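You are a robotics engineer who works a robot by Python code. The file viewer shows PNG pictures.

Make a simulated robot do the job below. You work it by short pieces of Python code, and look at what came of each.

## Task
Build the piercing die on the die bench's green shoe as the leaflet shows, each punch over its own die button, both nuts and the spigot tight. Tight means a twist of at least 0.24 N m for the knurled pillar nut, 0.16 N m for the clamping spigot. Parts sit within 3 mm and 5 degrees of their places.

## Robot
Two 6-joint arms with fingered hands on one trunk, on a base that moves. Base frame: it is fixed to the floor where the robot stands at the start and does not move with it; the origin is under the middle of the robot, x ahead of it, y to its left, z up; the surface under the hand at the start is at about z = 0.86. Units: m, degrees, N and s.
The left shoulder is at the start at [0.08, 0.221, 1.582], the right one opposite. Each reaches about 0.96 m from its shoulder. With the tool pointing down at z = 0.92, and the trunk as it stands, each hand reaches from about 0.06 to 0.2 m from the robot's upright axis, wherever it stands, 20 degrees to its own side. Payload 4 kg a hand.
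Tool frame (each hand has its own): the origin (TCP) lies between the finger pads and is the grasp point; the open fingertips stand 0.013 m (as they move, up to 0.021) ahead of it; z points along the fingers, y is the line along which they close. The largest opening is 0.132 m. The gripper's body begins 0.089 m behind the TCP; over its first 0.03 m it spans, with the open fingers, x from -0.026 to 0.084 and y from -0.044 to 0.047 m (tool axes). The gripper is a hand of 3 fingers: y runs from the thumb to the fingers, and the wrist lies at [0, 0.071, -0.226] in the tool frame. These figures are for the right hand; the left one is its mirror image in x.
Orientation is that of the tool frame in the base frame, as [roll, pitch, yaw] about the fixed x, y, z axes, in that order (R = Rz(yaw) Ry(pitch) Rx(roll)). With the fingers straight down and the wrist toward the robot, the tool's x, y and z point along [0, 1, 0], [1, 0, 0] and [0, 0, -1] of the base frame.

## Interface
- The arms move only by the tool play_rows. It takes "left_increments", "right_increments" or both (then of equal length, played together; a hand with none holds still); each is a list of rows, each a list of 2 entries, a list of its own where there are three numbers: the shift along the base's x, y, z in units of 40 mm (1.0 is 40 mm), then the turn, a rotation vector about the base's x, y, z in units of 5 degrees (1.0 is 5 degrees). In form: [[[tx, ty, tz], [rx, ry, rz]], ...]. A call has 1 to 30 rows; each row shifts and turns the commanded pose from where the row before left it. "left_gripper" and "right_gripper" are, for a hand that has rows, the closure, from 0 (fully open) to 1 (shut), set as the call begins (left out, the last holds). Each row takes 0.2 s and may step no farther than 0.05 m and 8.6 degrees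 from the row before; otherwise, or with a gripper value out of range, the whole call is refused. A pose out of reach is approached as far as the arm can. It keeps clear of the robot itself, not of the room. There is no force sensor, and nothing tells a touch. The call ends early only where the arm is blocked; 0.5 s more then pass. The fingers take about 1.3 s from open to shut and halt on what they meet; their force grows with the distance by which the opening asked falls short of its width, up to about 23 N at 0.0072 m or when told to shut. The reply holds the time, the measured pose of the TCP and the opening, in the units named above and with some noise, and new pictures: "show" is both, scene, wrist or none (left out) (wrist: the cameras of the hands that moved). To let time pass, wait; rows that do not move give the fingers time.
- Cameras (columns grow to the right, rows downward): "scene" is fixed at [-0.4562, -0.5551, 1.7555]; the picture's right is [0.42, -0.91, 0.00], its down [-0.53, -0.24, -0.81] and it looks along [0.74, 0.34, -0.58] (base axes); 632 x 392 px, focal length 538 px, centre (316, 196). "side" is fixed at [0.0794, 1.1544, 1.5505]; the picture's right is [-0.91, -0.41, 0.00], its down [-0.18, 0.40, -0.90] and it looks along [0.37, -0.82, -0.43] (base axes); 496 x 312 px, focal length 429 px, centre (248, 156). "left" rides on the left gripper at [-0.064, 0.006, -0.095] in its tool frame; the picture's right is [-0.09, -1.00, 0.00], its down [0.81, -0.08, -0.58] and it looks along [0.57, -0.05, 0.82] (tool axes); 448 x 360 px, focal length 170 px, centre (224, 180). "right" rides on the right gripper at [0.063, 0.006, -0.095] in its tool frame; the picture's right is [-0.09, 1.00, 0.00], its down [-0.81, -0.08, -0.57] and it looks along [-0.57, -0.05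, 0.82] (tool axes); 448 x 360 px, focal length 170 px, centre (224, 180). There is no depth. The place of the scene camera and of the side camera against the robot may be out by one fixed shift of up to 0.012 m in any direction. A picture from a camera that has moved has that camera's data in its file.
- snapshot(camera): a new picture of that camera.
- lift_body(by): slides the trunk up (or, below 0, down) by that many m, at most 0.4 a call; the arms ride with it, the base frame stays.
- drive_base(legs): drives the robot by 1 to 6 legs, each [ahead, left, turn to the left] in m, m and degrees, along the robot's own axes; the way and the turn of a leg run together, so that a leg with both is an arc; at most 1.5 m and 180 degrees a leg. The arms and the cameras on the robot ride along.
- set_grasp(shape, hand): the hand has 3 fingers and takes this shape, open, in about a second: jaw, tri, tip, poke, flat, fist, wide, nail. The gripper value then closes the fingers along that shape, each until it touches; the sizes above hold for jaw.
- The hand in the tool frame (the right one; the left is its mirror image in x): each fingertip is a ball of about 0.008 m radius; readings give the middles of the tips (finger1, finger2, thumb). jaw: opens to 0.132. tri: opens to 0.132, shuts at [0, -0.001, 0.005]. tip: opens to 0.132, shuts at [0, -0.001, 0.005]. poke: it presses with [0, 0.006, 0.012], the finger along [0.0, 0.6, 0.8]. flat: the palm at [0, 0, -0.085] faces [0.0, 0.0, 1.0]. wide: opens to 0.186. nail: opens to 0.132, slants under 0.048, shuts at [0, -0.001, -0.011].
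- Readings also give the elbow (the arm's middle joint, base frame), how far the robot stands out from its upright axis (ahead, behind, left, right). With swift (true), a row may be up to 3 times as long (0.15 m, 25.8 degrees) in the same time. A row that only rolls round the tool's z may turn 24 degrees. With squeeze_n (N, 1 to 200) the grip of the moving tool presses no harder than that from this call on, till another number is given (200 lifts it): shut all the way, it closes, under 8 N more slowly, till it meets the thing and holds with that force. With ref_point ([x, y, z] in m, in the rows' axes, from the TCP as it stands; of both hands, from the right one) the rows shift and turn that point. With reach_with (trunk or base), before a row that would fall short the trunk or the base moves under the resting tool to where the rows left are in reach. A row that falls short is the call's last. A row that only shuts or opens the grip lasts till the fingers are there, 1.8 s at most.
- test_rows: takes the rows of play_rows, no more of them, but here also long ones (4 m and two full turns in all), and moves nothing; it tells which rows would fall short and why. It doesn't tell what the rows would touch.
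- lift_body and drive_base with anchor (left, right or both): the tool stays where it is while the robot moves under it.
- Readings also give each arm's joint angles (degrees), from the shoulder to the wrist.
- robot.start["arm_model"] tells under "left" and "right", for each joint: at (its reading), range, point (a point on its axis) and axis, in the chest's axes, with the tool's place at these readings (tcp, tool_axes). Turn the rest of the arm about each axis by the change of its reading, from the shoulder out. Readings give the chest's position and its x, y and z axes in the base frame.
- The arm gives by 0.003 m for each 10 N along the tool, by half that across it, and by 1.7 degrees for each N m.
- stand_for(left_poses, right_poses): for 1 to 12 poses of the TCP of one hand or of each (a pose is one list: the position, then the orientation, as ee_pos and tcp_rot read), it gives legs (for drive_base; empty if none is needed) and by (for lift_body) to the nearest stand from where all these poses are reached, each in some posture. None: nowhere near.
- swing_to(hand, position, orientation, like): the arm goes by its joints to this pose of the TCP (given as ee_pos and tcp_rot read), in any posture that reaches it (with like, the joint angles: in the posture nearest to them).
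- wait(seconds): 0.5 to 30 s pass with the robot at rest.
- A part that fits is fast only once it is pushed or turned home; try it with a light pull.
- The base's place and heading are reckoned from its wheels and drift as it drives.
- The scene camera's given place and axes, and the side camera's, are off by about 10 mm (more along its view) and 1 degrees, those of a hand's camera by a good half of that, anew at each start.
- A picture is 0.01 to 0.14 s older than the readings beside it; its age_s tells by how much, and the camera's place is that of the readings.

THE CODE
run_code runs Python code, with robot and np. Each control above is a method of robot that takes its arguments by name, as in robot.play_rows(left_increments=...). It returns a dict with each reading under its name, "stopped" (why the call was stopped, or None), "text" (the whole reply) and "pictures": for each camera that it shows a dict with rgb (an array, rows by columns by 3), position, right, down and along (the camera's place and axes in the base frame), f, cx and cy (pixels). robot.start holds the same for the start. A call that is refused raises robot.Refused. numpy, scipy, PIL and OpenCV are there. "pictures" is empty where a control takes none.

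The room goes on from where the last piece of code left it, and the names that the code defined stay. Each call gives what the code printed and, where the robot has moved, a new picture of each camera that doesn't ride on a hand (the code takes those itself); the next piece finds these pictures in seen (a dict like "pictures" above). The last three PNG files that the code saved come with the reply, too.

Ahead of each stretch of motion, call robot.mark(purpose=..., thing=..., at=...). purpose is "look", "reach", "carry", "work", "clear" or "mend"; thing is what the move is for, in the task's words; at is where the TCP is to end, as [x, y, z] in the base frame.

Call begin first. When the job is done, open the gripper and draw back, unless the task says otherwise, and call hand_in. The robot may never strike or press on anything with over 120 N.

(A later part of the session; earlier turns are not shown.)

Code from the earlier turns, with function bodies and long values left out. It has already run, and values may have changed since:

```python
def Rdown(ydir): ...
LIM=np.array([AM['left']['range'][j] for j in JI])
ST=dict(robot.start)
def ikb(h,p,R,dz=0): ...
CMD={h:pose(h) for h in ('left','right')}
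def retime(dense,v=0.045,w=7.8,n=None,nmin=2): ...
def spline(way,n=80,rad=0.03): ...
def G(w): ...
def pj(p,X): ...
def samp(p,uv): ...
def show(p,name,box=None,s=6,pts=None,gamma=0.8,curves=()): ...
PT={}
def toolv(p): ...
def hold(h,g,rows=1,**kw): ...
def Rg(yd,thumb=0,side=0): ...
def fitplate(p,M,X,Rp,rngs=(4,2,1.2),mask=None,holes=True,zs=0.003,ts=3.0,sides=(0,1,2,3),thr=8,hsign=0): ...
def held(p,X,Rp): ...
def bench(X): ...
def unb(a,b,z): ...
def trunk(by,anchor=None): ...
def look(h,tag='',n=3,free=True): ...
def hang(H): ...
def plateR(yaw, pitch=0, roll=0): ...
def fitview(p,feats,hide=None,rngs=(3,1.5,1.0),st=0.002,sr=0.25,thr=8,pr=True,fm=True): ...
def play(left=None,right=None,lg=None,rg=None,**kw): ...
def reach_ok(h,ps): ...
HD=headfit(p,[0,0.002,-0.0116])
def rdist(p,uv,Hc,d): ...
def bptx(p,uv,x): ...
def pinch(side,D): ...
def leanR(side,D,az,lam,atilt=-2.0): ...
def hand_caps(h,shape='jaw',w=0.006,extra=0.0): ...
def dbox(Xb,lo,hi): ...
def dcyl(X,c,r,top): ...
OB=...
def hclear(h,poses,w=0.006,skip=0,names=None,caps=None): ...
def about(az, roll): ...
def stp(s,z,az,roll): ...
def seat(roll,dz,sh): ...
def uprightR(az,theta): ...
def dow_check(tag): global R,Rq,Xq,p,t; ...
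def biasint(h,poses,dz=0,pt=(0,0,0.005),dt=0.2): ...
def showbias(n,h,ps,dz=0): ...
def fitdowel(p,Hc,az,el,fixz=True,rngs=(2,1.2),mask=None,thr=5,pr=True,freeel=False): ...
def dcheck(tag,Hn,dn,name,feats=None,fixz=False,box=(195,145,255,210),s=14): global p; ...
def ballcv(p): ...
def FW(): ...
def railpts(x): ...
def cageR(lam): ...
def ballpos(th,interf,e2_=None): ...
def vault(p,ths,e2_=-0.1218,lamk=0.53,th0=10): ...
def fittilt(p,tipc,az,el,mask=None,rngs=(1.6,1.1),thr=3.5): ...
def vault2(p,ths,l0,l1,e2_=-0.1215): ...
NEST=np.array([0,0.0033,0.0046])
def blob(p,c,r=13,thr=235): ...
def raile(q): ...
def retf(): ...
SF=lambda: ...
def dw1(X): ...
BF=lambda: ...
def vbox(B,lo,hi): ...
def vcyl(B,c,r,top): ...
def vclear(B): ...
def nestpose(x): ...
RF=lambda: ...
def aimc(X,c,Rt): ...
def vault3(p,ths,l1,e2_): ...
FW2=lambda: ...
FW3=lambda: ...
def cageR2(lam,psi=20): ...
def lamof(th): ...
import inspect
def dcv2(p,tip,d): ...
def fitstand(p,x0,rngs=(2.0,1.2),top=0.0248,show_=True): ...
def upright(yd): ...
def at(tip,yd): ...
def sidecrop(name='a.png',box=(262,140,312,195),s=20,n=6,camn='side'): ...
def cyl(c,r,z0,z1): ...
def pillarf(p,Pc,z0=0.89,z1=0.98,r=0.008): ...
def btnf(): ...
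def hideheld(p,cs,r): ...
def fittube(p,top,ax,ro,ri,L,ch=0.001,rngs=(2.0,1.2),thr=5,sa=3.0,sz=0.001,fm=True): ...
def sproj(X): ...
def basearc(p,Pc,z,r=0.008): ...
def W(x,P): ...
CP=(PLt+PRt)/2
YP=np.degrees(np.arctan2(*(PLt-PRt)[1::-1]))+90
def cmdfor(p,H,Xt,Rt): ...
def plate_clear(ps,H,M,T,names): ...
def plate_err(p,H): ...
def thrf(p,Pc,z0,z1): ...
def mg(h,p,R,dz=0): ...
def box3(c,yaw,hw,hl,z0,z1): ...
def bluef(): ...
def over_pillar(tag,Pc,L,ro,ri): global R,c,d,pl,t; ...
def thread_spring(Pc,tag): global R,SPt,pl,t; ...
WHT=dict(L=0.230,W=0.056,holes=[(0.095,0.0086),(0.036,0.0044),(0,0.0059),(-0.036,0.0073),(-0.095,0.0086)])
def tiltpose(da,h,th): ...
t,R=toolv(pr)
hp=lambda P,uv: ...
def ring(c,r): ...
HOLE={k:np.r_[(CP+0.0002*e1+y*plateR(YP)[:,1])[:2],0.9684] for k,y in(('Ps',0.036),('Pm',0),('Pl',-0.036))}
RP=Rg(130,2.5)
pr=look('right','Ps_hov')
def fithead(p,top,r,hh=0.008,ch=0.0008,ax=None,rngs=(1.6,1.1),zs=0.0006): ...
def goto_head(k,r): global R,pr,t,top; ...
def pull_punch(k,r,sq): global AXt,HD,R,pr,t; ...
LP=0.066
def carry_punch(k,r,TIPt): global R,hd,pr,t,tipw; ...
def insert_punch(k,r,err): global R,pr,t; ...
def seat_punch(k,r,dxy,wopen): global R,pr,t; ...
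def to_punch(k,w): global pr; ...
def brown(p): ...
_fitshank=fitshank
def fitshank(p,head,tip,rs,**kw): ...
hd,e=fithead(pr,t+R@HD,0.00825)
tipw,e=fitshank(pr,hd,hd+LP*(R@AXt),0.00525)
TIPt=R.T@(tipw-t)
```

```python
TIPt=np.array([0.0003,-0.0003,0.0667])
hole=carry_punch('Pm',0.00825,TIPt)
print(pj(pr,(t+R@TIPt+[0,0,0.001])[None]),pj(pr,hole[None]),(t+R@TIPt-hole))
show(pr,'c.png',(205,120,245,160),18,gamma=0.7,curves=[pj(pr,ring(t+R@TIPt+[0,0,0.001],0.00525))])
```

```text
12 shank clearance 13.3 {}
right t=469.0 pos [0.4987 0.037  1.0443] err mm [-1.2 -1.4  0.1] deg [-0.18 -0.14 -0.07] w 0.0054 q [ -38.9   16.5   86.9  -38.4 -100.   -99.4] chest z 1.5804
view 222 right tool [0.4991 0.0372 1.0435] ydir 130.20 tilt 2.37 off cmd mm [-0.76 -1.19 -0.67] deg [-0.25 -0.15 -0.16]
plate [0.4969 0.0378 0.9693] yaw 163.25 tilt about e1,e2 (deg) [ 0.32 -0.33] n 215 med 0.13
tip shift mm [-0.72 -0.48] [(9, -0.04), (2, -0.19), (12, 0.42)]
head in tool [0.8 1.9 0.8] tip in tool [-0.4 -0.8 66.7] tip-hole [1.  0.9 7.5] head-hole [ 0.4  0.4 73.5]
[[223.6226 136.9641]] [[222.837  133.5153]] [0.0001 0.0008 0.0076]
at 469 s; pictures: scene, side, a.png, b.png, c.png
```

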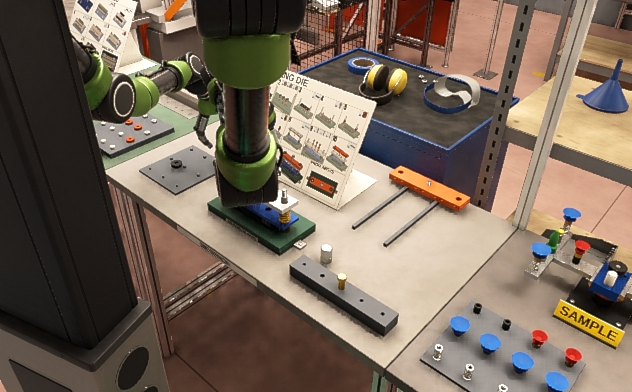

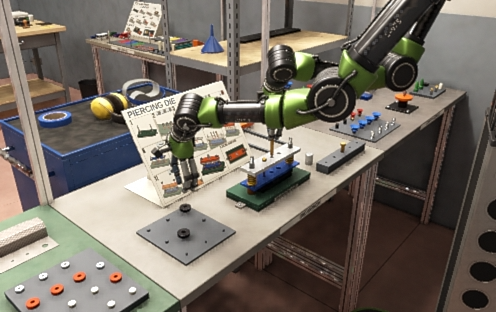

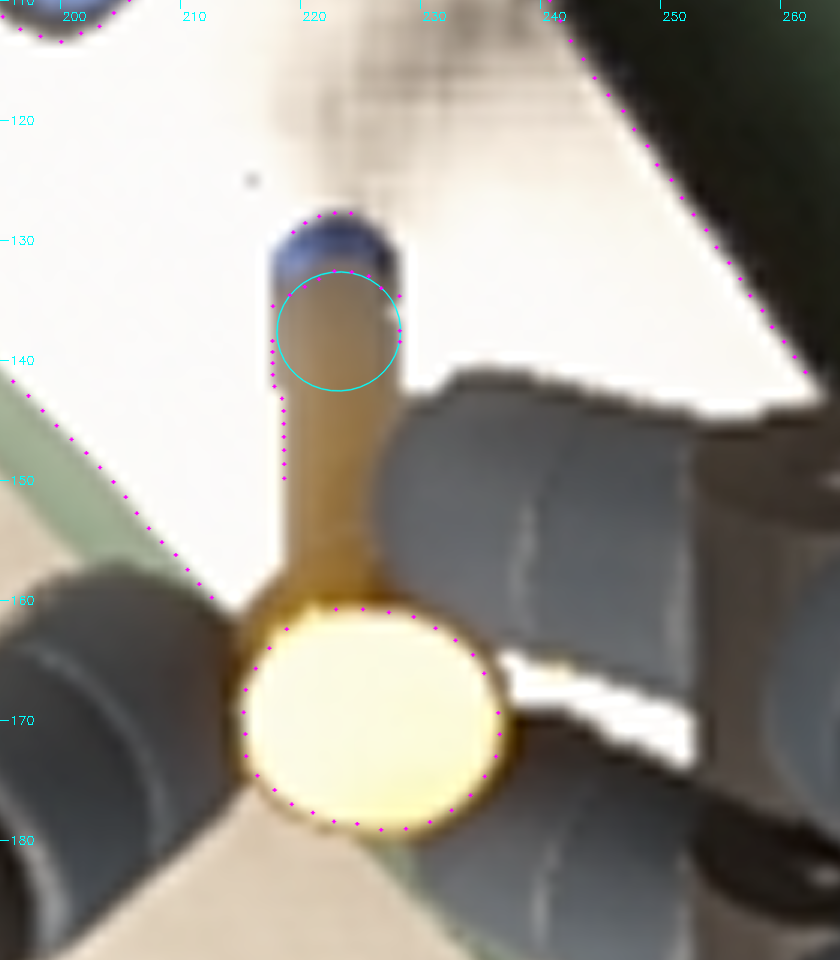

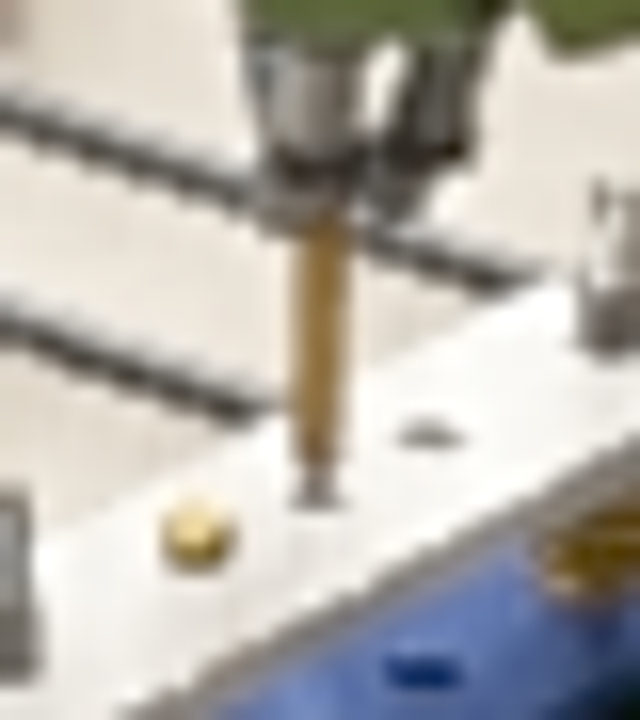

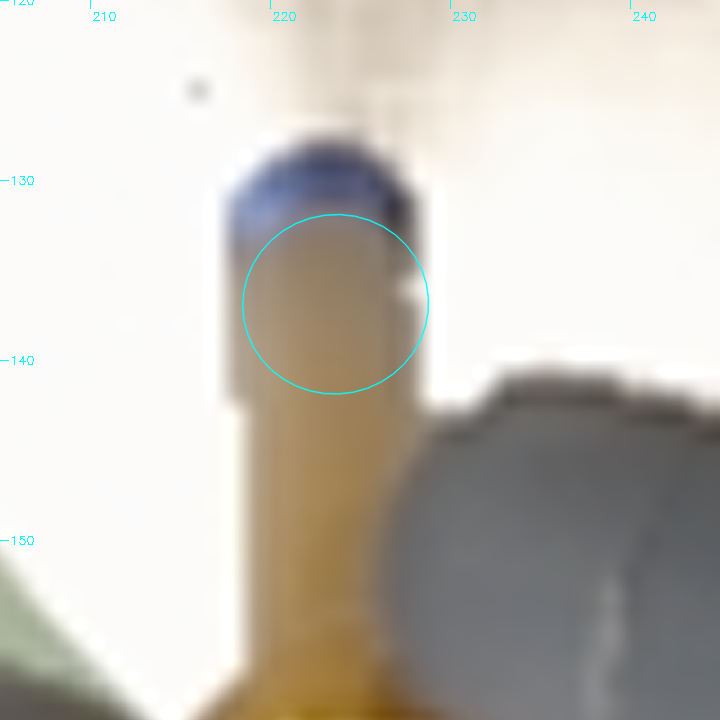

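```python
insert_punch('Pm',0.00825,np.array([0.0005,0.0005,0.0075]))
hd,e1_=fithead(pr,t+R@HD,0.00825);dd=R.T@(hd-t)-HD;print(dd)
if np.linalg.norm(dd)<0.0012:seat_punch('Pm',0.00825,np.array([0,0.0]),0.023)
```

```text
right t=471.2 pos [0.4994 0.0362 1.0218] err mm [ 0.  -1.7 -0.9] deg [-0.12 -0.22 -0.17] w 0.0054 q [-38.9  15.9  84.1 -38.1 -97.1 -97.2] chest z 1.5804
view 223 right tool [0.4995 0.0369 1.0218] ydir 130.16 tilt 2.34 off cmd mm [ 0.13 -0.98 -0.91] deg [-0.13 -0.32 -0.21]
head in tool [0.7 2.  0.8] [[0.0118, 0.011, 0.006], [-0.0122, 0.0119, 0.0054], [-0.0001, -0.0131, 0.0036]]
[ 0.0001 -0.0001 -0.    ]
right t=472.7 pos [0.4987 0.0365 0.9854] err mm [-0.7 -1.4  0.7] deg [-0.26 -0.21 -0.27] w 0.0058 q [-38.9  15.9  77.9 -37.8 -92.2 -93.3] chest z 1.5805
right t=473.8 pos [0.4988 0.037  0.9851] err mm [-0.6 -0.9  0.4] deg [-0.2  -0.28 -0.17] w 0.0269 q [-38.9  15.9  77.8 -37.8 -92.2 -93.3] chest z 1.5804
view 224 right tool [0.4994 0.0363 0.9849] ydir 130.16 tilt 2.27 off cmd mm [ 0.04 -1.6   0.2 ] deg [-0.17 -0.37 -0.2 ]
plate [0.4975 0.0376 0.9712] yaw 163.17 tilt about e1,e2 (deg) [0.03 4.33] n 158 med 0.12
at 474 s; pictures: scene, side, a.png, b.png
```

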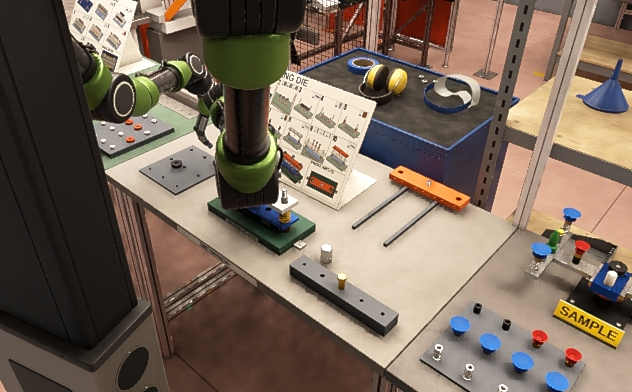

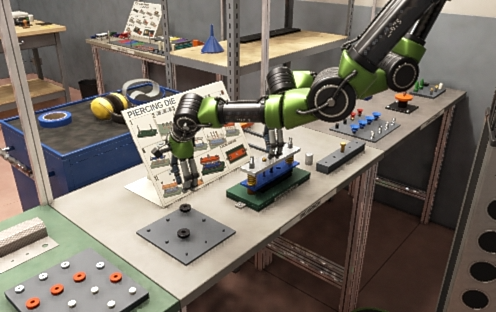

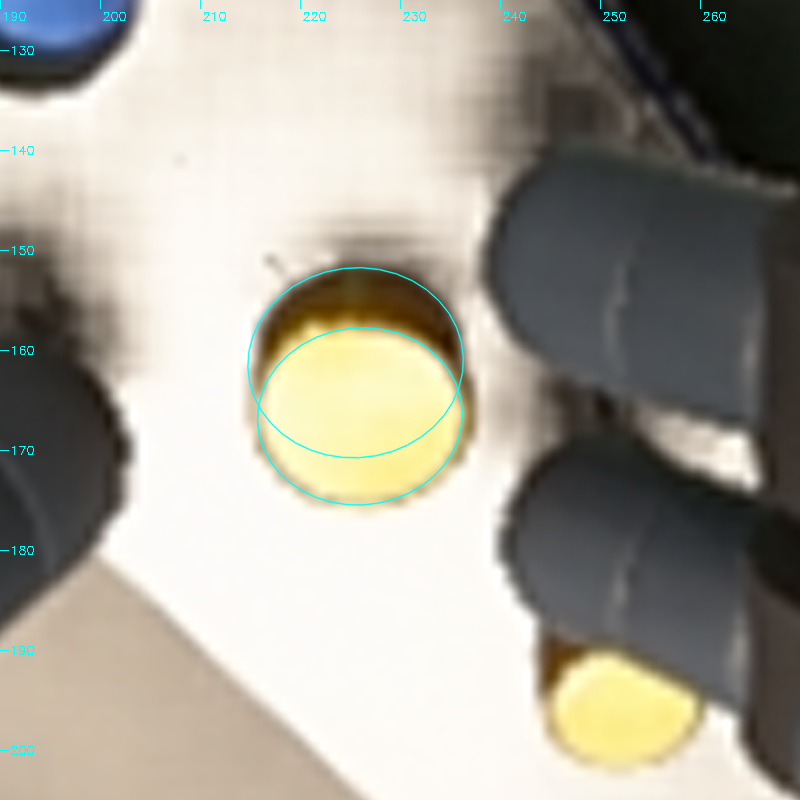

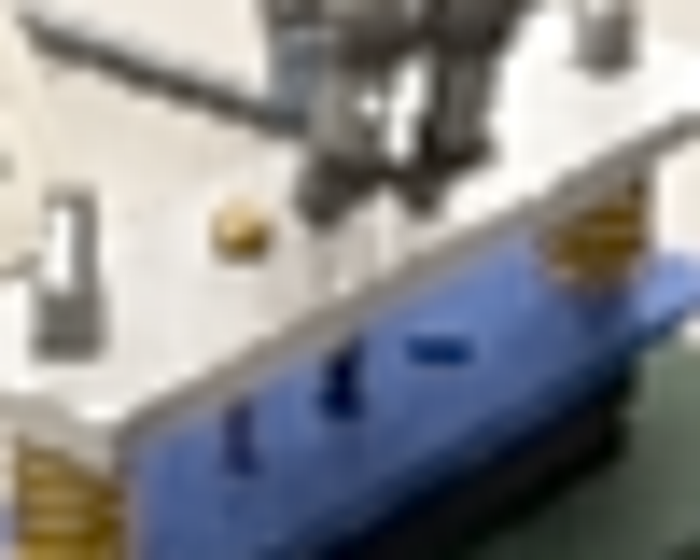

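```python
OB['Pm']=cyl(HOLE['Pm'],0.0085,0.9,0.9765)
to_punch('Pl',0.027)
goto_head('Pl',0.00975)
```

```text
12 {'Pl': (np.float64(9.9), 0), 'Ps': (np.float64(13.4), 18), 'Pm': (np.float64(15.1), 36), 'white': (np.float64(17.3), 36), 'PR': (np.float64(17.9), 36)}
right t=476.8 pos [ 0.3407 -0.2629  0.9463] err mm [-2.2 -2.8  0.2] deg [-0.09 -0.2  -0.3 ] w 0.0271 q [  -1.2  -24.6  112.9  -31.5  -66.  -121.2] chest z 1.5799
view 225 right tool [ 0.3416 -0.2625  0.9464] ydir 129.66 tilt 2.26 off cmd mm [-1.27 -2.41  0.31] deg [-0.15 -0.2  -0.34]
fitview d mm [ 0.31  0.26 -0.69] +- [0.62 1.29 0.54] deg [ 0.12 -0.08  0.02] | per feat (n,mean,med): [(83, -0.04, 0.0), (38, 0.03, 0.0), (2, 0.26, 0.26), (33, -0.04, 0.01)]
right t=478.5 pos [ 0.3402 -0.262   0.9267] err mm [-1.8 -2.2 -1.5] deg [-0.11 -0.48 -0.02] w 0.0271 q [  -1.3  -24.2  109.5  -32.2  -63.3 -119.8] chest z 1.5799
view 226 right tool [ 0.3409 -0.2622  0.9273] ydir 130.20 tilt 2.33 off cmd mm [-1.11 -2.46 -0.86] deg [-0.16 -0.38 -0.12]
fitview d mm [ 0.31  0.15 -0.4 ] +- [0.57 1.32 0.46] deg [ 0.11 -0.1   0.01] | per feat (n,mean,med): [(81, -0.02, 0.01), (32, 0.02, 0.12), (2, 0.36, 0.36), (31, -0.04, 0.12)]
top [ 0.3392 -0.26    0.9277] mid-head in tool [0.4 2.7 3.5] want [0.   2.48 4.6 ]
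at 479 s; pictures: scene, side, a.png
```

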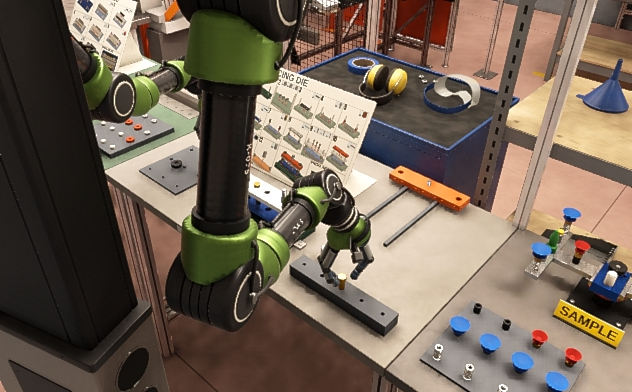

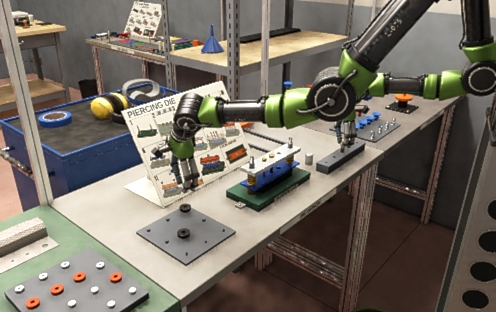

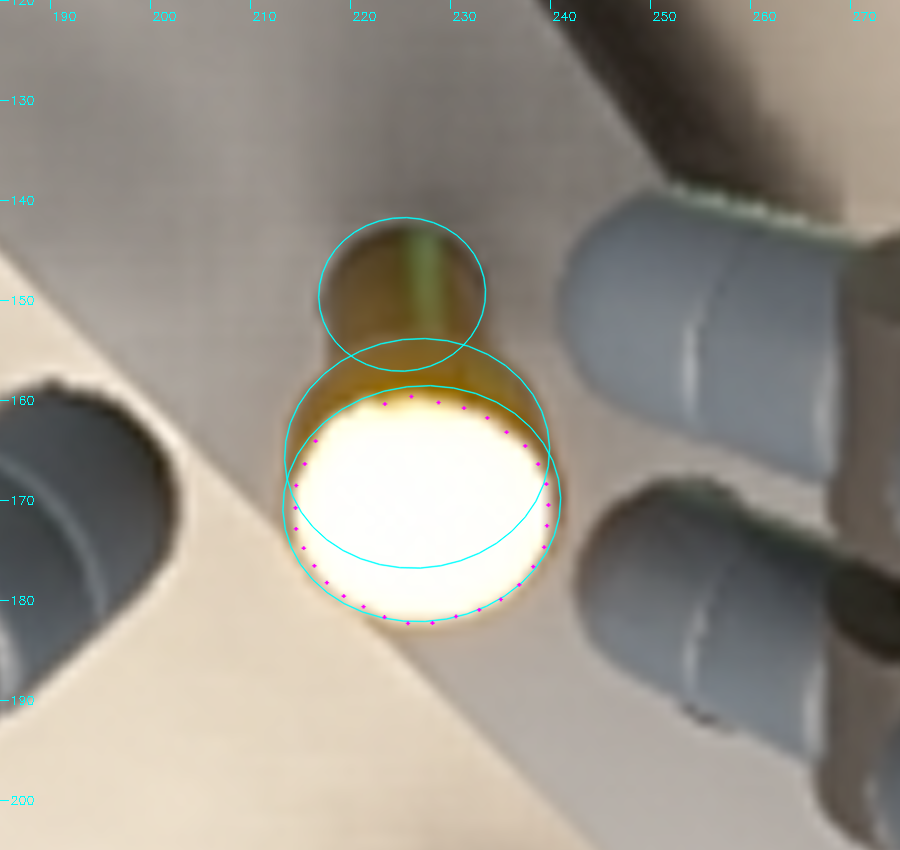

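```python
pull_punch('Pl',0.00975,6)
hd,e=fithead(pr,t+R@HD,0.00975);tipw,e=fitshank(pr,hd,hd+LP*(R@AXt),0.00675,vis=229);TIPt=R.T@(tipw-t);print(np.round(TIPt*1e3,1),np.round((HD+LP*AXt)*1e3,1))
show(pr,'c.png',(205,120,245,160),16,pts=e,curves=[pj(pr,ring(tipw+[0,0,0.001],0.00675))])
```

```text
right t=480.0 pos [ 0.3401 -0.2619  0.9263] err mm [-1.9 -2.1 -1.9] deg [-0.11 -0.48 -0.02] w 0.0117 q [  -1.4  -24.2  109.4  -32.2  -63.3 -119.7] chest z 1.5799
view 227 right tool [ 0.3408 -0.2621  0.9269] ydir 130.20 tilt 2.34 off cmd mm [-1.16 -2.36 -1.31] deg [-0.15 -0.37 -0.12]
head top in tool [ 0.3  2.2 -0.7] [[0.0115, 0.0134, 0.0046], [-0.0119, 0.0143, 0.0055], [0.0, -0.0138, 0.0037]]
right t=481.6 pos [ 0.3406 -0.2611  0.9764] err mm [-1.4 -1.3  0.2] deg [-0.11 -0.48 -0.02] w 0.0118 q [  -1.7  -25.1  118.1  -30.6  -70.  -123.8] chest z 1.5799
view 228 right tool [ 0.3413 -0.2608  0.9755] ydir 130.20 tilt 2.29 off cmd mm [-0.71 -1.01 -0.71] deg [-0.15 -0.45 -0.13]
head top in tool [ 0.3  2.  -0.7] [[0.0115, 0.0134, 0.0046], [-0.0113, 0.0139, 0.0052], [0.0, -0.0138, 0.0037]]
tip shift mm [0.13 1.1 ] [(4, -0.12), (12, 0.05)]
[ 0.4  0.4 65.3] [ 0.3 -0.5 65.2]
at 482 s; pictures: scene, side, a.png, b.png, c.png
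```

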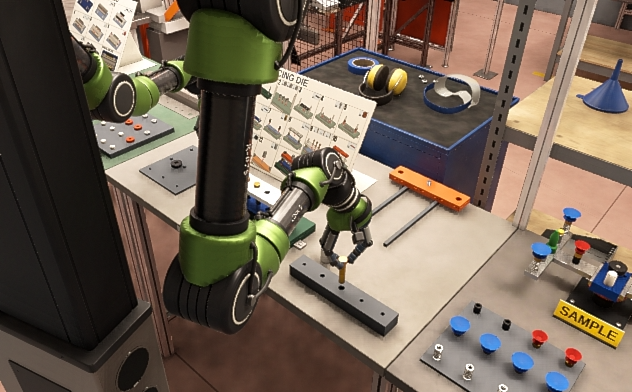

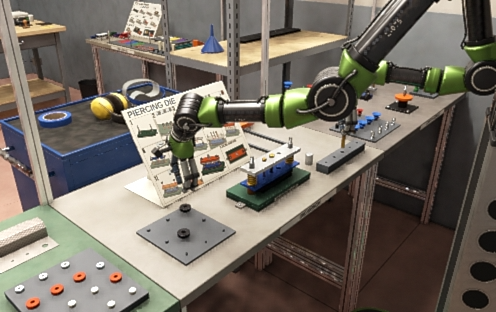

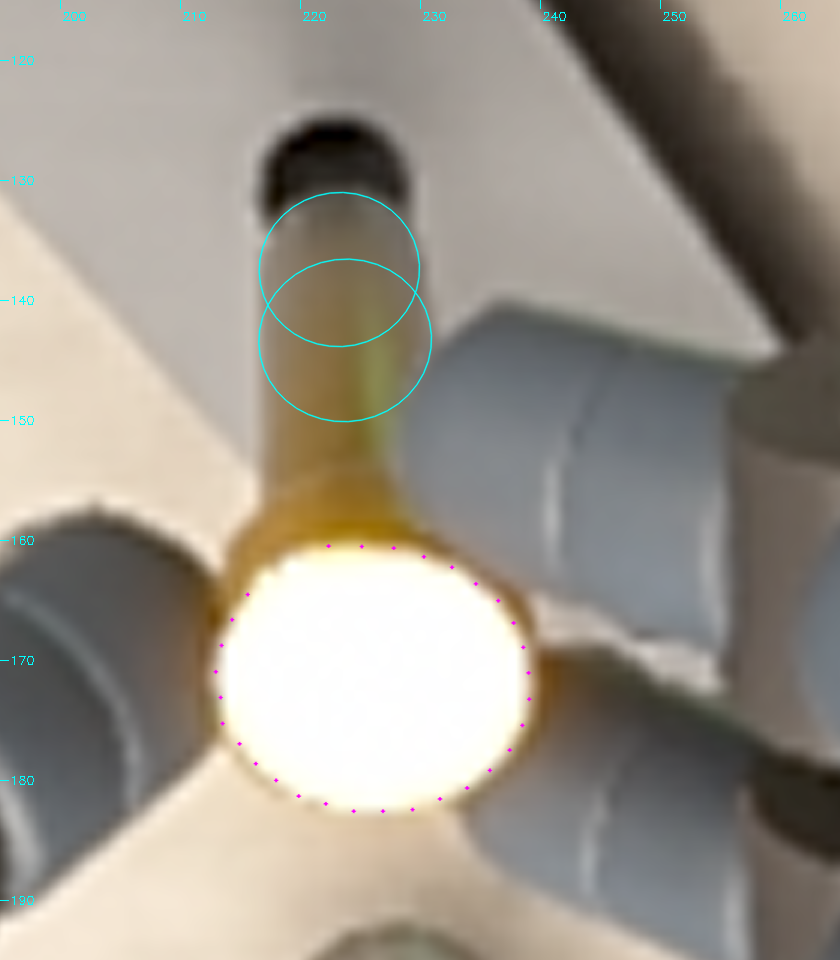

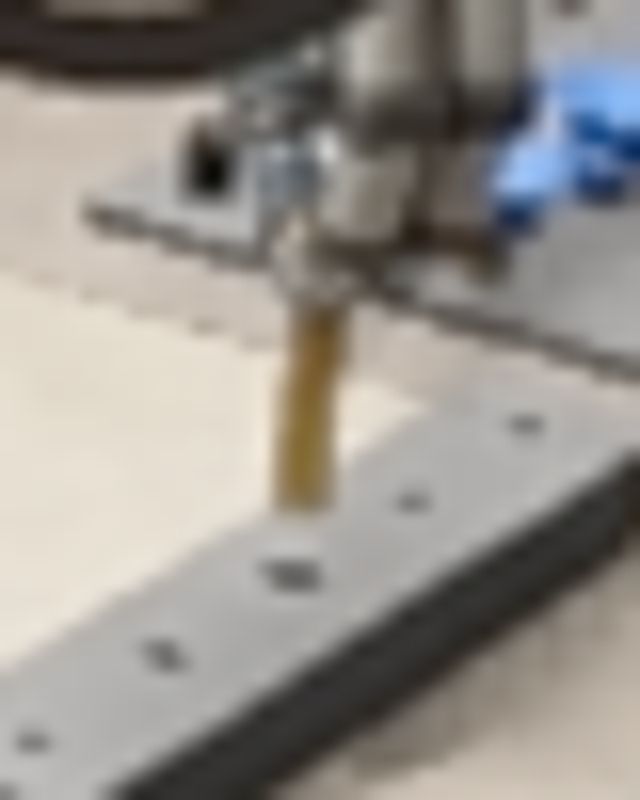

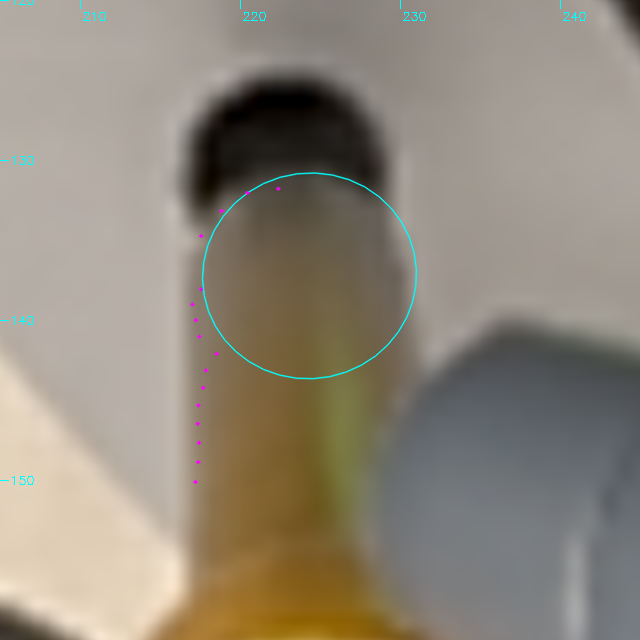

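```python
TIPt=np.array([0.0003,-0.0004,0.0652])
hole=carry_punch('Pl',0.00975,TIPt)
print(pj(pr,(t+R@TIPt+[0,0,0.001])[None]),pj(pr,hole[None]),(t+R@TIPt-hole))
show(pr,'c.png',(205,120,245,160),18,gamma=0.7,curves=[pj(pr,ring(t+R@TIPt+[0,0,0.001],0.00675))])
```

```text
13 shank clearance 13.5 {}
right t=484.8 pos [0.4873 0.0011 1.042 ] err mm [-1.5 -1.4 -0.3] deg [-0.18 -0.4  -0.22] w 0.0117 q [ -36.4   11.6   93.3  -38.3  -99.4 -102.1] chest z 1.5796
view 229 right tool [0.4877 0.0014 1.0416] ydir 130.11 tilt 2.27 off cmd mm [-1.14 -1.1  -0.7 ] deg [-0.24 -0.37 -0.21]
plate [0.4972 0.0374 0.9695] yaw 163.15 tilt about e1,e2 (deg) [-0.02 -0.14] n 149 med 0.12
tip shift mm [-0.78 -0.08] [(8, 0.03), (2, -0.15), (12, 0.05)]
head in tool [ 0.4  2.  -0.7] tip in tool [-0.5 -0.5 65.2] tip-hole [-0.1  0.4  6.8] head-hole [-0.6 -0.2 72.8]
[[223.5105 137.5288]] [[222.9108 135.361 ]] [-0.0008 -0.0001  0.0069]
at 485 s; pictures: scene, side, a.png, b.png, c.png
```

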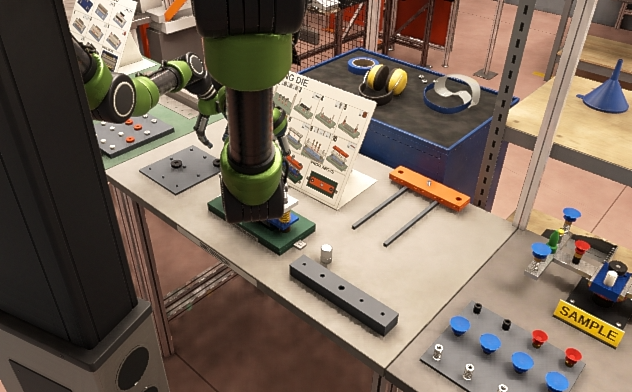

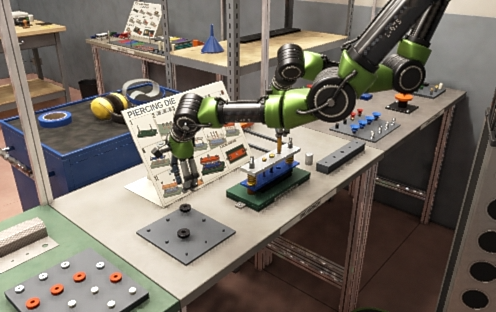

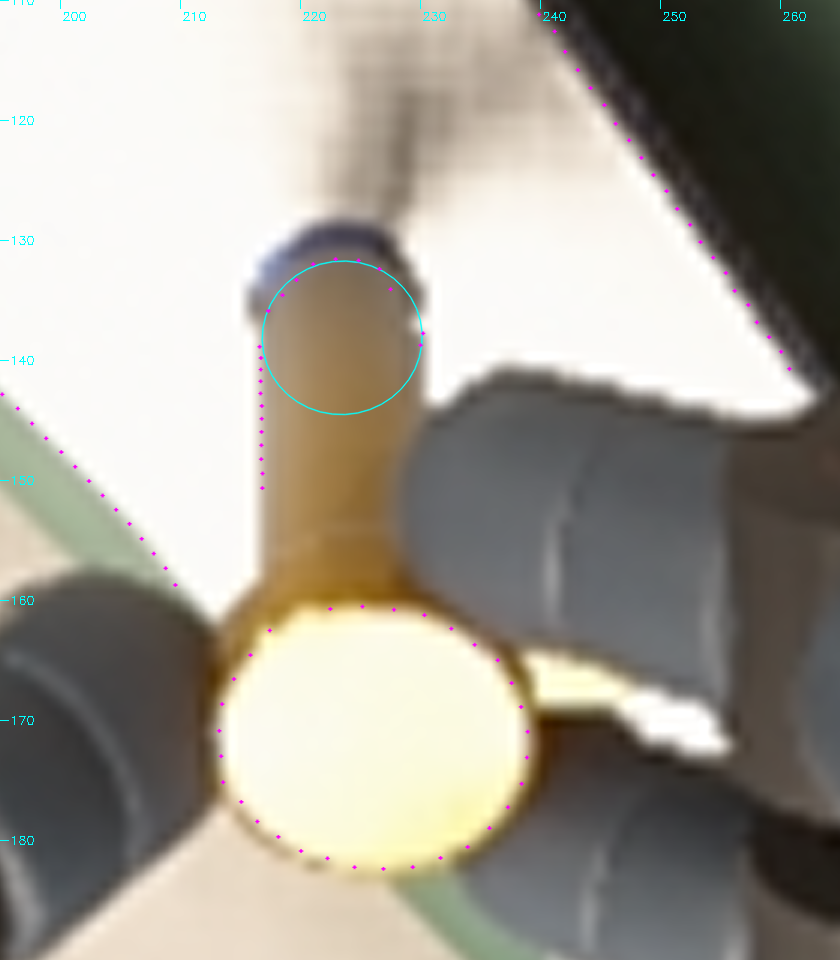

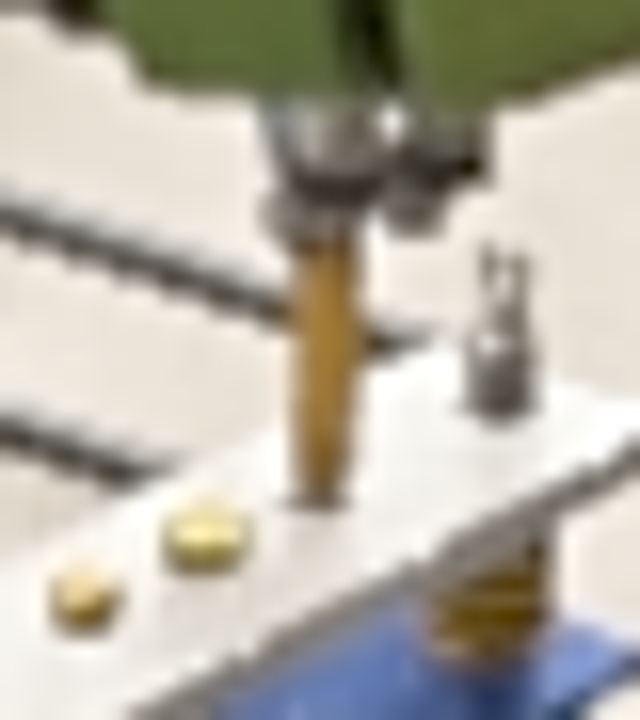

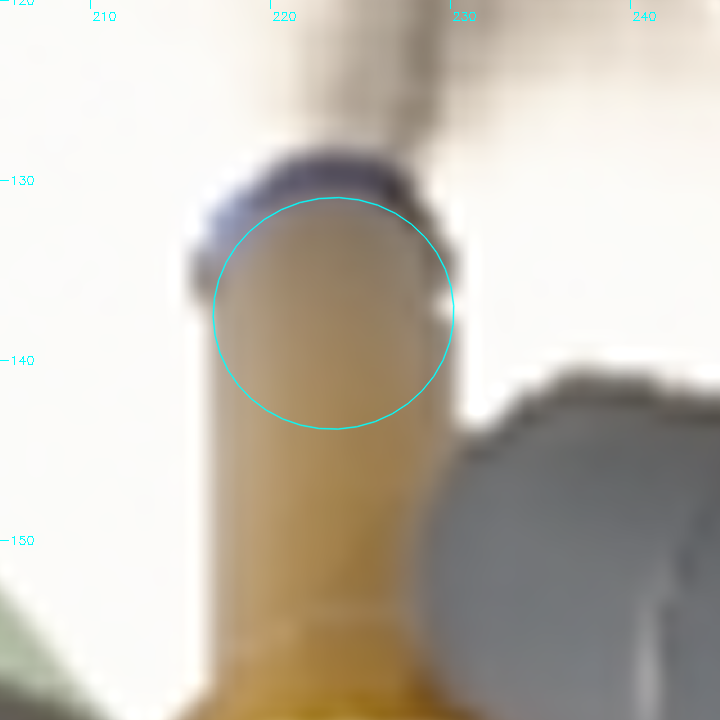

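```python
insert_punch('Pl',0.00975,np.array([-0.0006,0.0001,0.0069]))
hd,e1_=fithead(pr,t+R@HD,0.00975);dd=R.T@(hd-t)-HD;print(dd)
if np.linalg.norm(dd)<0.0012:seat_punch('Pl',0.00975,np.array([0,0.0]),0.023)
```

```text
right t=486.3 pos [0.4889 0.0017 1.0207] err mm [-0.5 -0.7 -0.7] deg [-0.1  -0.34 -0.02] w 0.0117 q [ -36.2   11.3   90.2  -37.9  -96.5 -100.2] chest z 1.5796
view 230 right tool [0.4889 0.0017 1.0212] ydir 130.22 tilt 2.38 off cmd mm [-0.51 -0.7  -0.21] deg [-0.11 -0.35 -0.1 ]
head in tool [ 0.3  2.  -0.7] [[0.0115, 0.0134, 0.0046], [-0.0113, 0.0139, 0.0052], [0.0, -0.0138, 0.0037]]
[-0.0001 -0.0002 -0.    ]
right t=487.6 pos [0.4877 0.0014 0.9848] err mm [-1.7 -1.   0.8] deg [-0.25 -0.47 -0.12] w 0.0113 q [-36.2  11.1  84.3 -37.7 -91.7 -96.4] chest z 1.5806
right t=488.9 pos [0.4881 0.0017 0.9846] err mm [-1.3 -0.7  0.6] deg [-0.25 -0.47  0.08] w 0.0219 q [-36.2  11.2  84.2 -37.7 -91.6 -96.3] chest z 1.5805
view 231 right tool [0.489  0.0021 0.9849] ydir 130.26 tilt 2.17 off cmd mm [-0.44 -0.33  0.92] deg [-0.29 -0.47 -0.06]
plate [0.4972 0.0376 0.9692] yaw 163.28 tilt about e1,e2 (deg) [0.07 0.06] n 166 med 0.12
at 489 s; pictures: scene, side, a.png, b.png
```

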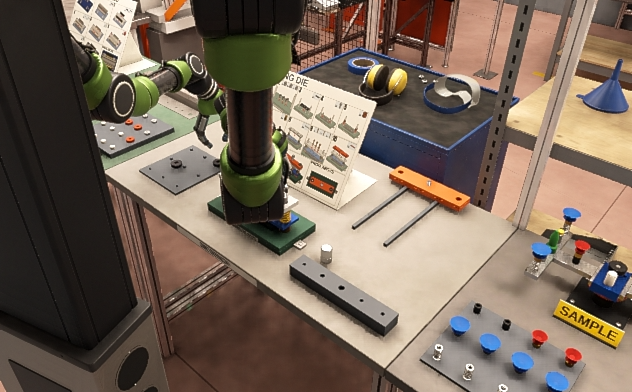

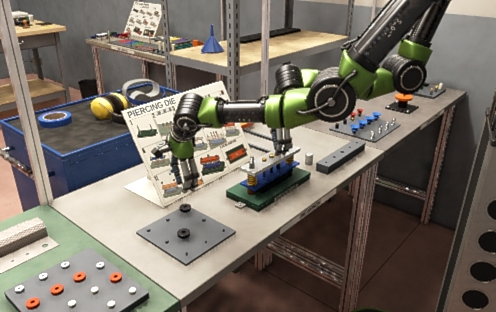

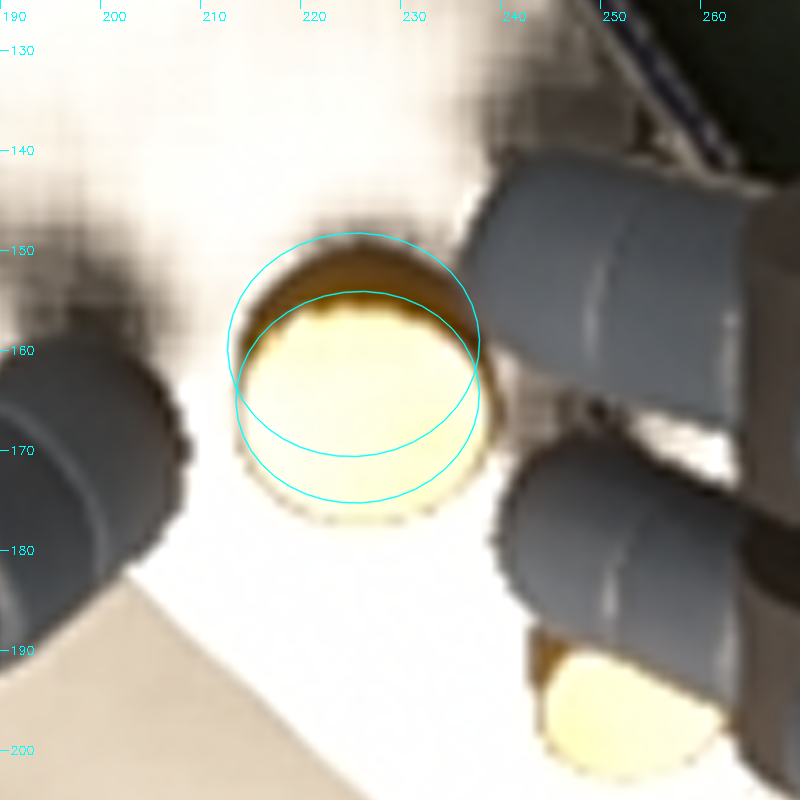

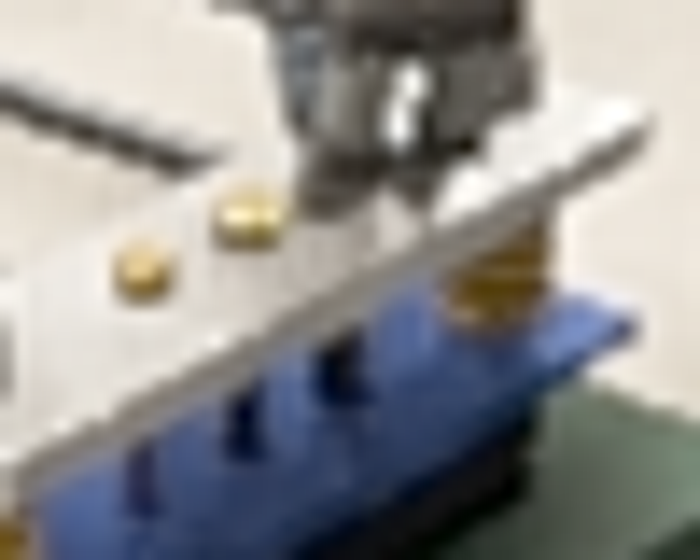

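```python
OB['Pl']=cyl(HOLE['Pl'],0.01,0.9,0.9765)
OC=(PT['org_L']+PT['org_R'])/2;print(OC,bench(OC),ST['chest position'])
def mq(h,p,R,dz):
    q=ikb(h,p,R,dz)
    if q is None:return None
    m=np.minimum(q-LIM[:,0],LIM[:,1]-q);return (int(m.min()),int(m.argmin()),int(q[2]))
dzs=(-0.12,-0.16,-0.2,-0.22,-0.24,-0.27,-0.3,-0.35)
print(dzs)
for nm,P,yd in(('org',np.r_[OC[:2],0.882],161.7),('org158',np.r_[OC[:2],0.882],158),('org hover',np.r_[OC[:2],0.93],160),('mid',unb(0.68,-0.07,0.95),161.7),('mid2',unb(0.56,0.0,1.035),162),('dieHi',np.r_[CP[:2],1.035],163.2),('dieLo',np.r_[CP[:2],0.985],163.2),('now',CMD['right'][0]+[0,0,0.06],130)):
    print(nm,[mq('right',P,Rdown(yd),dz) for dz in dzs])
print('left',[mq('left',*CMD['left'],dz) for dz in dzs])
```

```text
[ 0.8137 -0.323   0.8895] [ 0.8723 -0.0743  0.8895] [0.0037, 0.0005, 1.5805]
(-0.12, -0.16, -0.2, -0.22, -0.24, -0.27, -0.3, -0.35)
org [None, None, None, None, (7, 5, 29), (6, 5, 37), (5, 5, 42), (4, 5, 48)]
org158 [None, None, None, None, (13, 5, 28), (11, 5, 36), (10, 5, 42), (8, 5, 48)]
org hover [None, None, (9, 5, 31), (8, 5, 36), (8, 5, 40), (7, 5, 44), (6, 5, 48), (5, 5, 51)]
mid [(8, 5, 89), (7, 5, 94), (6, 5, 98), (5, 5, 99), (5, 5, 101), (4, 5, 103), (3, 5, 104), (2, 5, 106)]
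mid2 [(16, 5, 115), (14, 5, 118), (11, 5, 121), (10, 4, 122), (7, 4, 123), (3, 4, 124), (-1, 4, 124), (-7, 4, 124)]
dieHi [(19, 4, 106), (14, 4, 109), (9, 4, 111), (6, 4, 112), (4, 4, 113), (0, 4, 114), (-2, 4, 115), (-7, 4, 114)]
dieLo [(25, 4, 101), (20, 4, 105), (15, 4, 108), (12, 4, 110), (10, 4, 111), (6, 4, 112), (3, 4, 113), (-2, 4, 115)]
now [(2, 4, 104), (-2, 4, 107), (-6, 4, 110), (-8, 4, 111), (-9, 4, 111), (-12, 4, 112), (-14, 4, 112), (-17, 4, 112)]
left [(32, 5, 77), (29, 5, 82), (27, 5, 86), (26, 5, 87), (24, 5, 89), (22, 4, 91), (18, 4, 92), (13, 4, 94)]
at 489 s; pictures: none, as the robot has not moved
```

```python
c0,R0=CMD['right']
ps1=retime(spline([CMD['right'],(c0+[0,0,0.05],R0)]),0.03,7.8)
robot.mark(purpose='reach',thing='orange top plate',at=[float(OC[0]),float(OC[1]),0.882])
play(right=ps1)
pr=look('right','punch_check');t,R=toolv(pr)
Xq,Rq,e=fitplate(pr,WHT,np.r_[CP[:2],0.9688],plateR(YP),ts=0.4,zs=0.001,rngs=(2,1.5,1),holes=False)
cv=[]
for y,r in((0.036,0.00675),(0,0.00825),(-0.036,0.00975)):cv+=[pj(pr,ring(Xq+y*Rq[:,1],r)),pj(pr,ring(Xq+y*Rq[:,1]+[0,0,0.008],r-0.0008))]
show(pr,'a.png',(195,110,285,200),11,curves=cv)
sidecrop('b.png',(240,140,300,195),s=16,n=8);
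```

```text
right t=490.3 pos [0.4886 0.0016 1.0336] err mm [-0.8 -0.8 -0.4] deg [-0.18 -0.4   0.08] w 0.0224 q [ -36.3   11.4   92.1  -38.1  -98.2 -101.4] chest z 1.5793
view 232 right tool [0.4887 0.0015 1.0335] ydir 130.27 tilt 2.26 off cmd mm [-0.74 -0.92 -0.48] deg [-0.21 -0.43 -0.06]
plate [0.4971 0.0375 0.9694] yaw 163.42 tilt about e1,e2 (deg) [ 0.3  -0.52] n 197 med 0.13
at 490 s; pictures: scene, side, a.png, b.png
```

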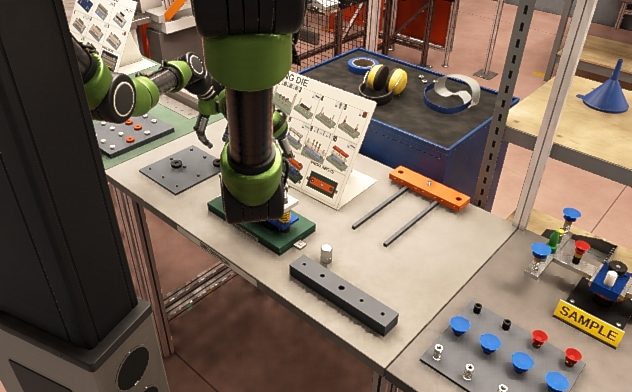

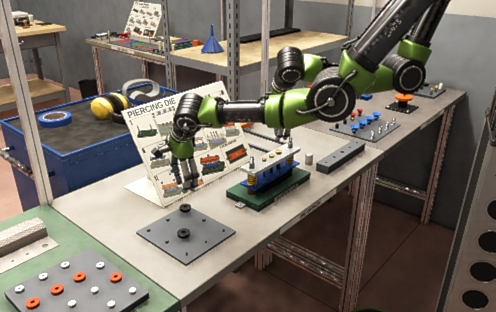

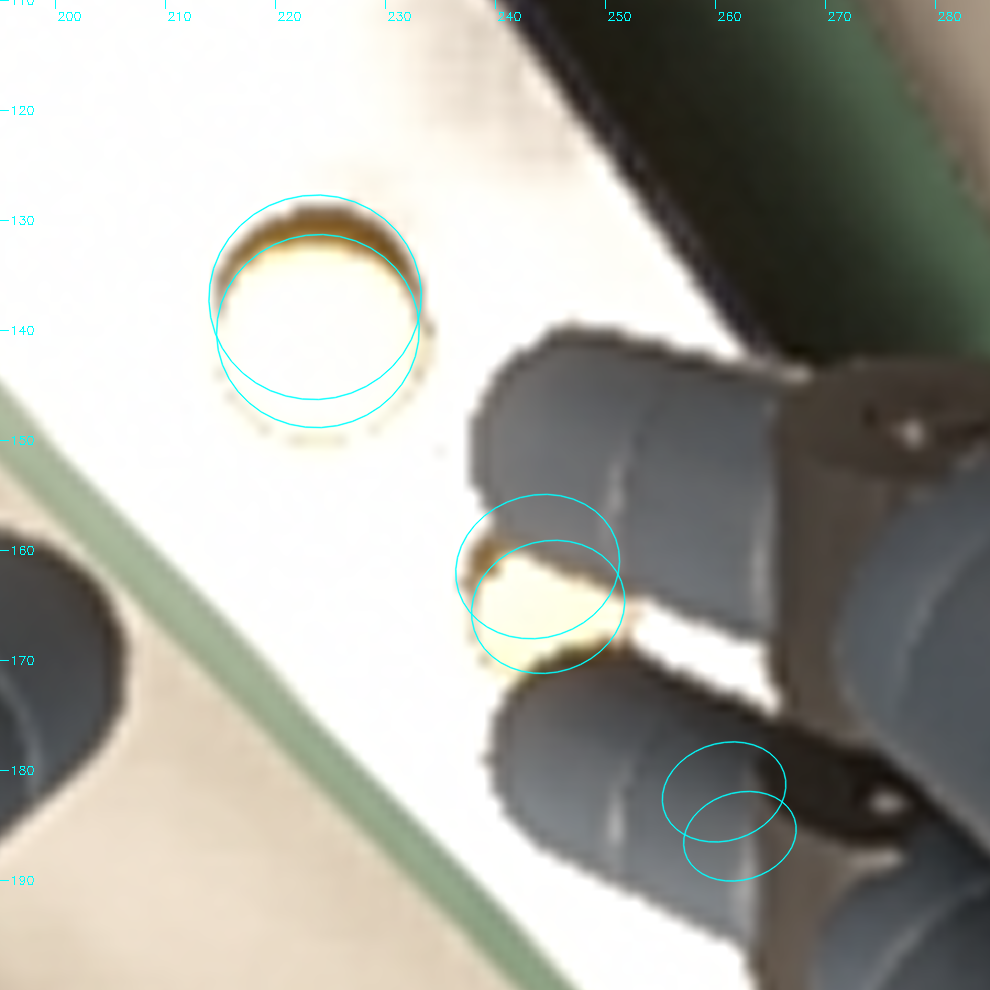

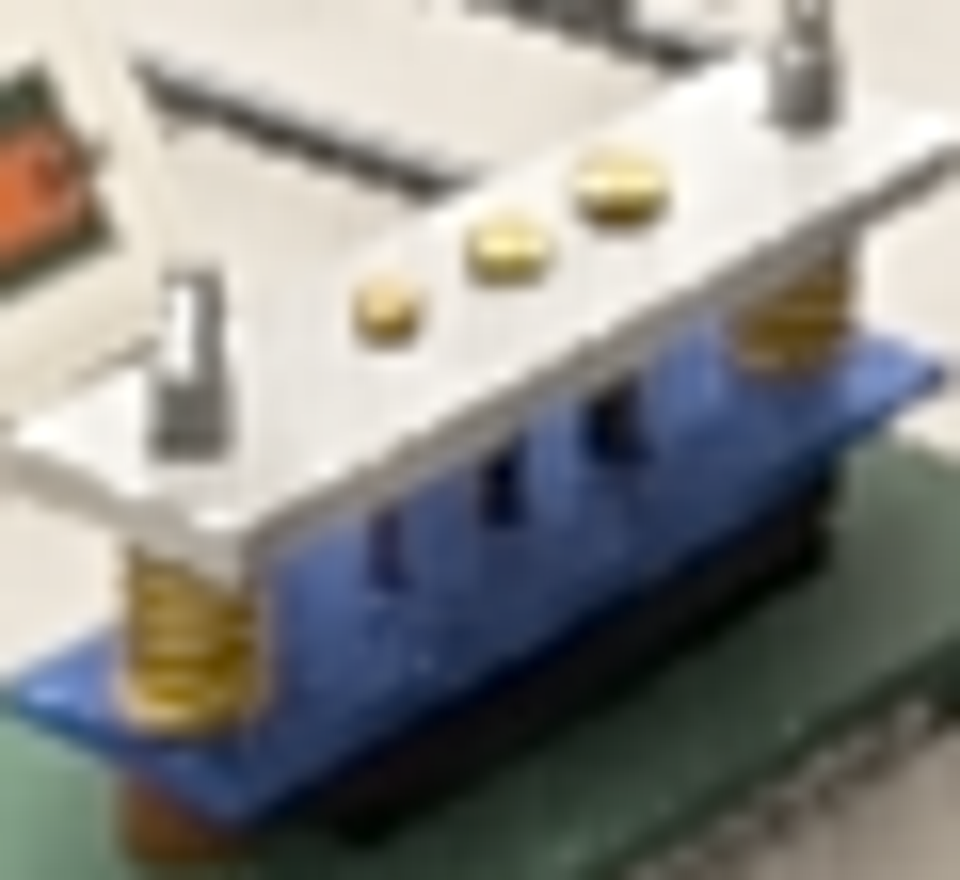

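```python
c0,R0=CMD['right']
way=[(unb(0.56,0.06,1.035),Rdown(146)),(unb(0.66,-0.06,0.99),Rdown(157)),(unb(0.72,-0.074,0.97),Rdown(159))]
ps=retime(spline([CMD['right']]+way,rad=0.04),0.045,7.8)
print(len(ps),hclear('right',ps,w=0.068,names=['PR','leaf','PL']))
assert reach_ok('right',ps);play(right=ps,rg=G(0.068))
trunk(-0.245,'both')
print(ST['right_elbow'],ST['left_elbow'])
way=[(np.r_[OC[:2],0.94],Rdown(161)),(np.r_[OC[:2],0.915],Rdown(161.3))]
ps=retime(spline([CMD['right']]+way,rad=0.03),0.04,7.8)
print(len(ps),reach_ok('right',ps+[(np.r_[OC[:2],0.882],Rg(161.7,0.8))]),hclear('right',ps,w=0.068,names=['leaf']))
```

```text
10 {'PR': (np.float64(23.7), 0)}
right t=492.9 pos [ 0.6669 -0.2799  0.9686] err mm [-1.1 -1.2 -1.4] deg [ 0.39 -0.37 -0.4 ] w 0.0674 q [   3.9   22.3   65.5  -14.3  -49.6 -156.9] chest z 1.5798
left t=497.0 pos [0.6667 0.2724 0.9561] err mm [-0.6 -1.3  1.1] deg [-0.05 -0.09 -0.1 ] w 0.0354 q [  9.   30.9  91.7  23.2 -90.7 147.8] chest z 1.3342
right t=497.0 pos [ 0.667  -0.2797  0.9689] err mm [-1.  -1.  -1.1] deg [ 0.39 -0.37 -0.4 ] w 0.0674 q [   3.8   29.4   96.4  -10.9  -86.7 -165.6] chest z 1.3342
[0.2951, -0.2337, 1.0291] [0.3027, 0.2535, 1.0342]
7 True {}
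at 497 s; pictures: scene, side
```

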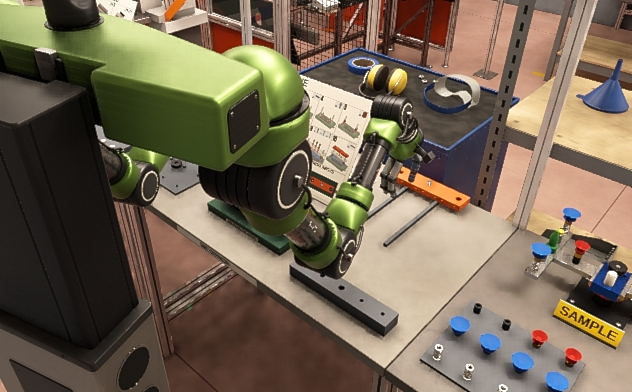

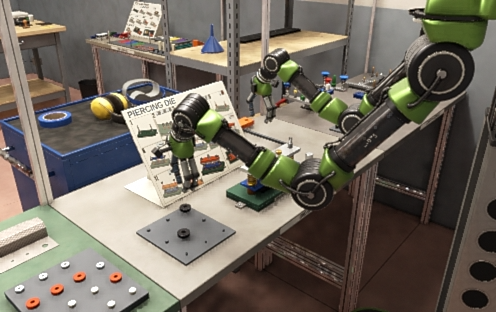

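```python
play(right=ps)
pr=look('right','org_hov')
ORG=dict(L=0.230,W=0.056,holes=[(0.095,0.0086),(-0.095,0.0086)])
Xo,Ro,e=fitplate(pr,ORG,OC,plateR(161.7),ts=0.6,zs=0.003,rngs=(4,2,1.2));H=held(pr,Xo,Ro);print('H',np.round(H[0]*1e3,1),hang(H),np.round(bench(Xo),4))
show(pr,'a.png',pts=e,curves=[pj(pr,ring(Xo+[0,0,h],0.006)) for h in(0,0.015)])
```

```text
right t=499.0 pos [ 0.8133 -0.3237  0.913 ] err mm [-0.4 -0.7 -2. ] deg [-0.06 -0.19 -0.1 ] w 0.0676 q [   7.    52.9   43.8   -9.   -57.2 -166. ] chest z 1.3342
view 233 right tool [ 0.814  -0.3243  0.9132] ydir 161.18 tilt 0.18 off cmd mm [ 0.33 -1.31 -1.84] deg [-0.03 -0.18 -0.12]
plate [ 0.8146 -0.3231  0.889 ] yaw 162.33 tilt about e1,e2 (deg) [ 0.34 -0.03] n 257 med 0.21
H [-1.3 -0.1 24.2] [-0.32  0.15] [ 0.8732 -0.0741  0.889 ]
at 499 s; pictures: scene, side, a.png
```

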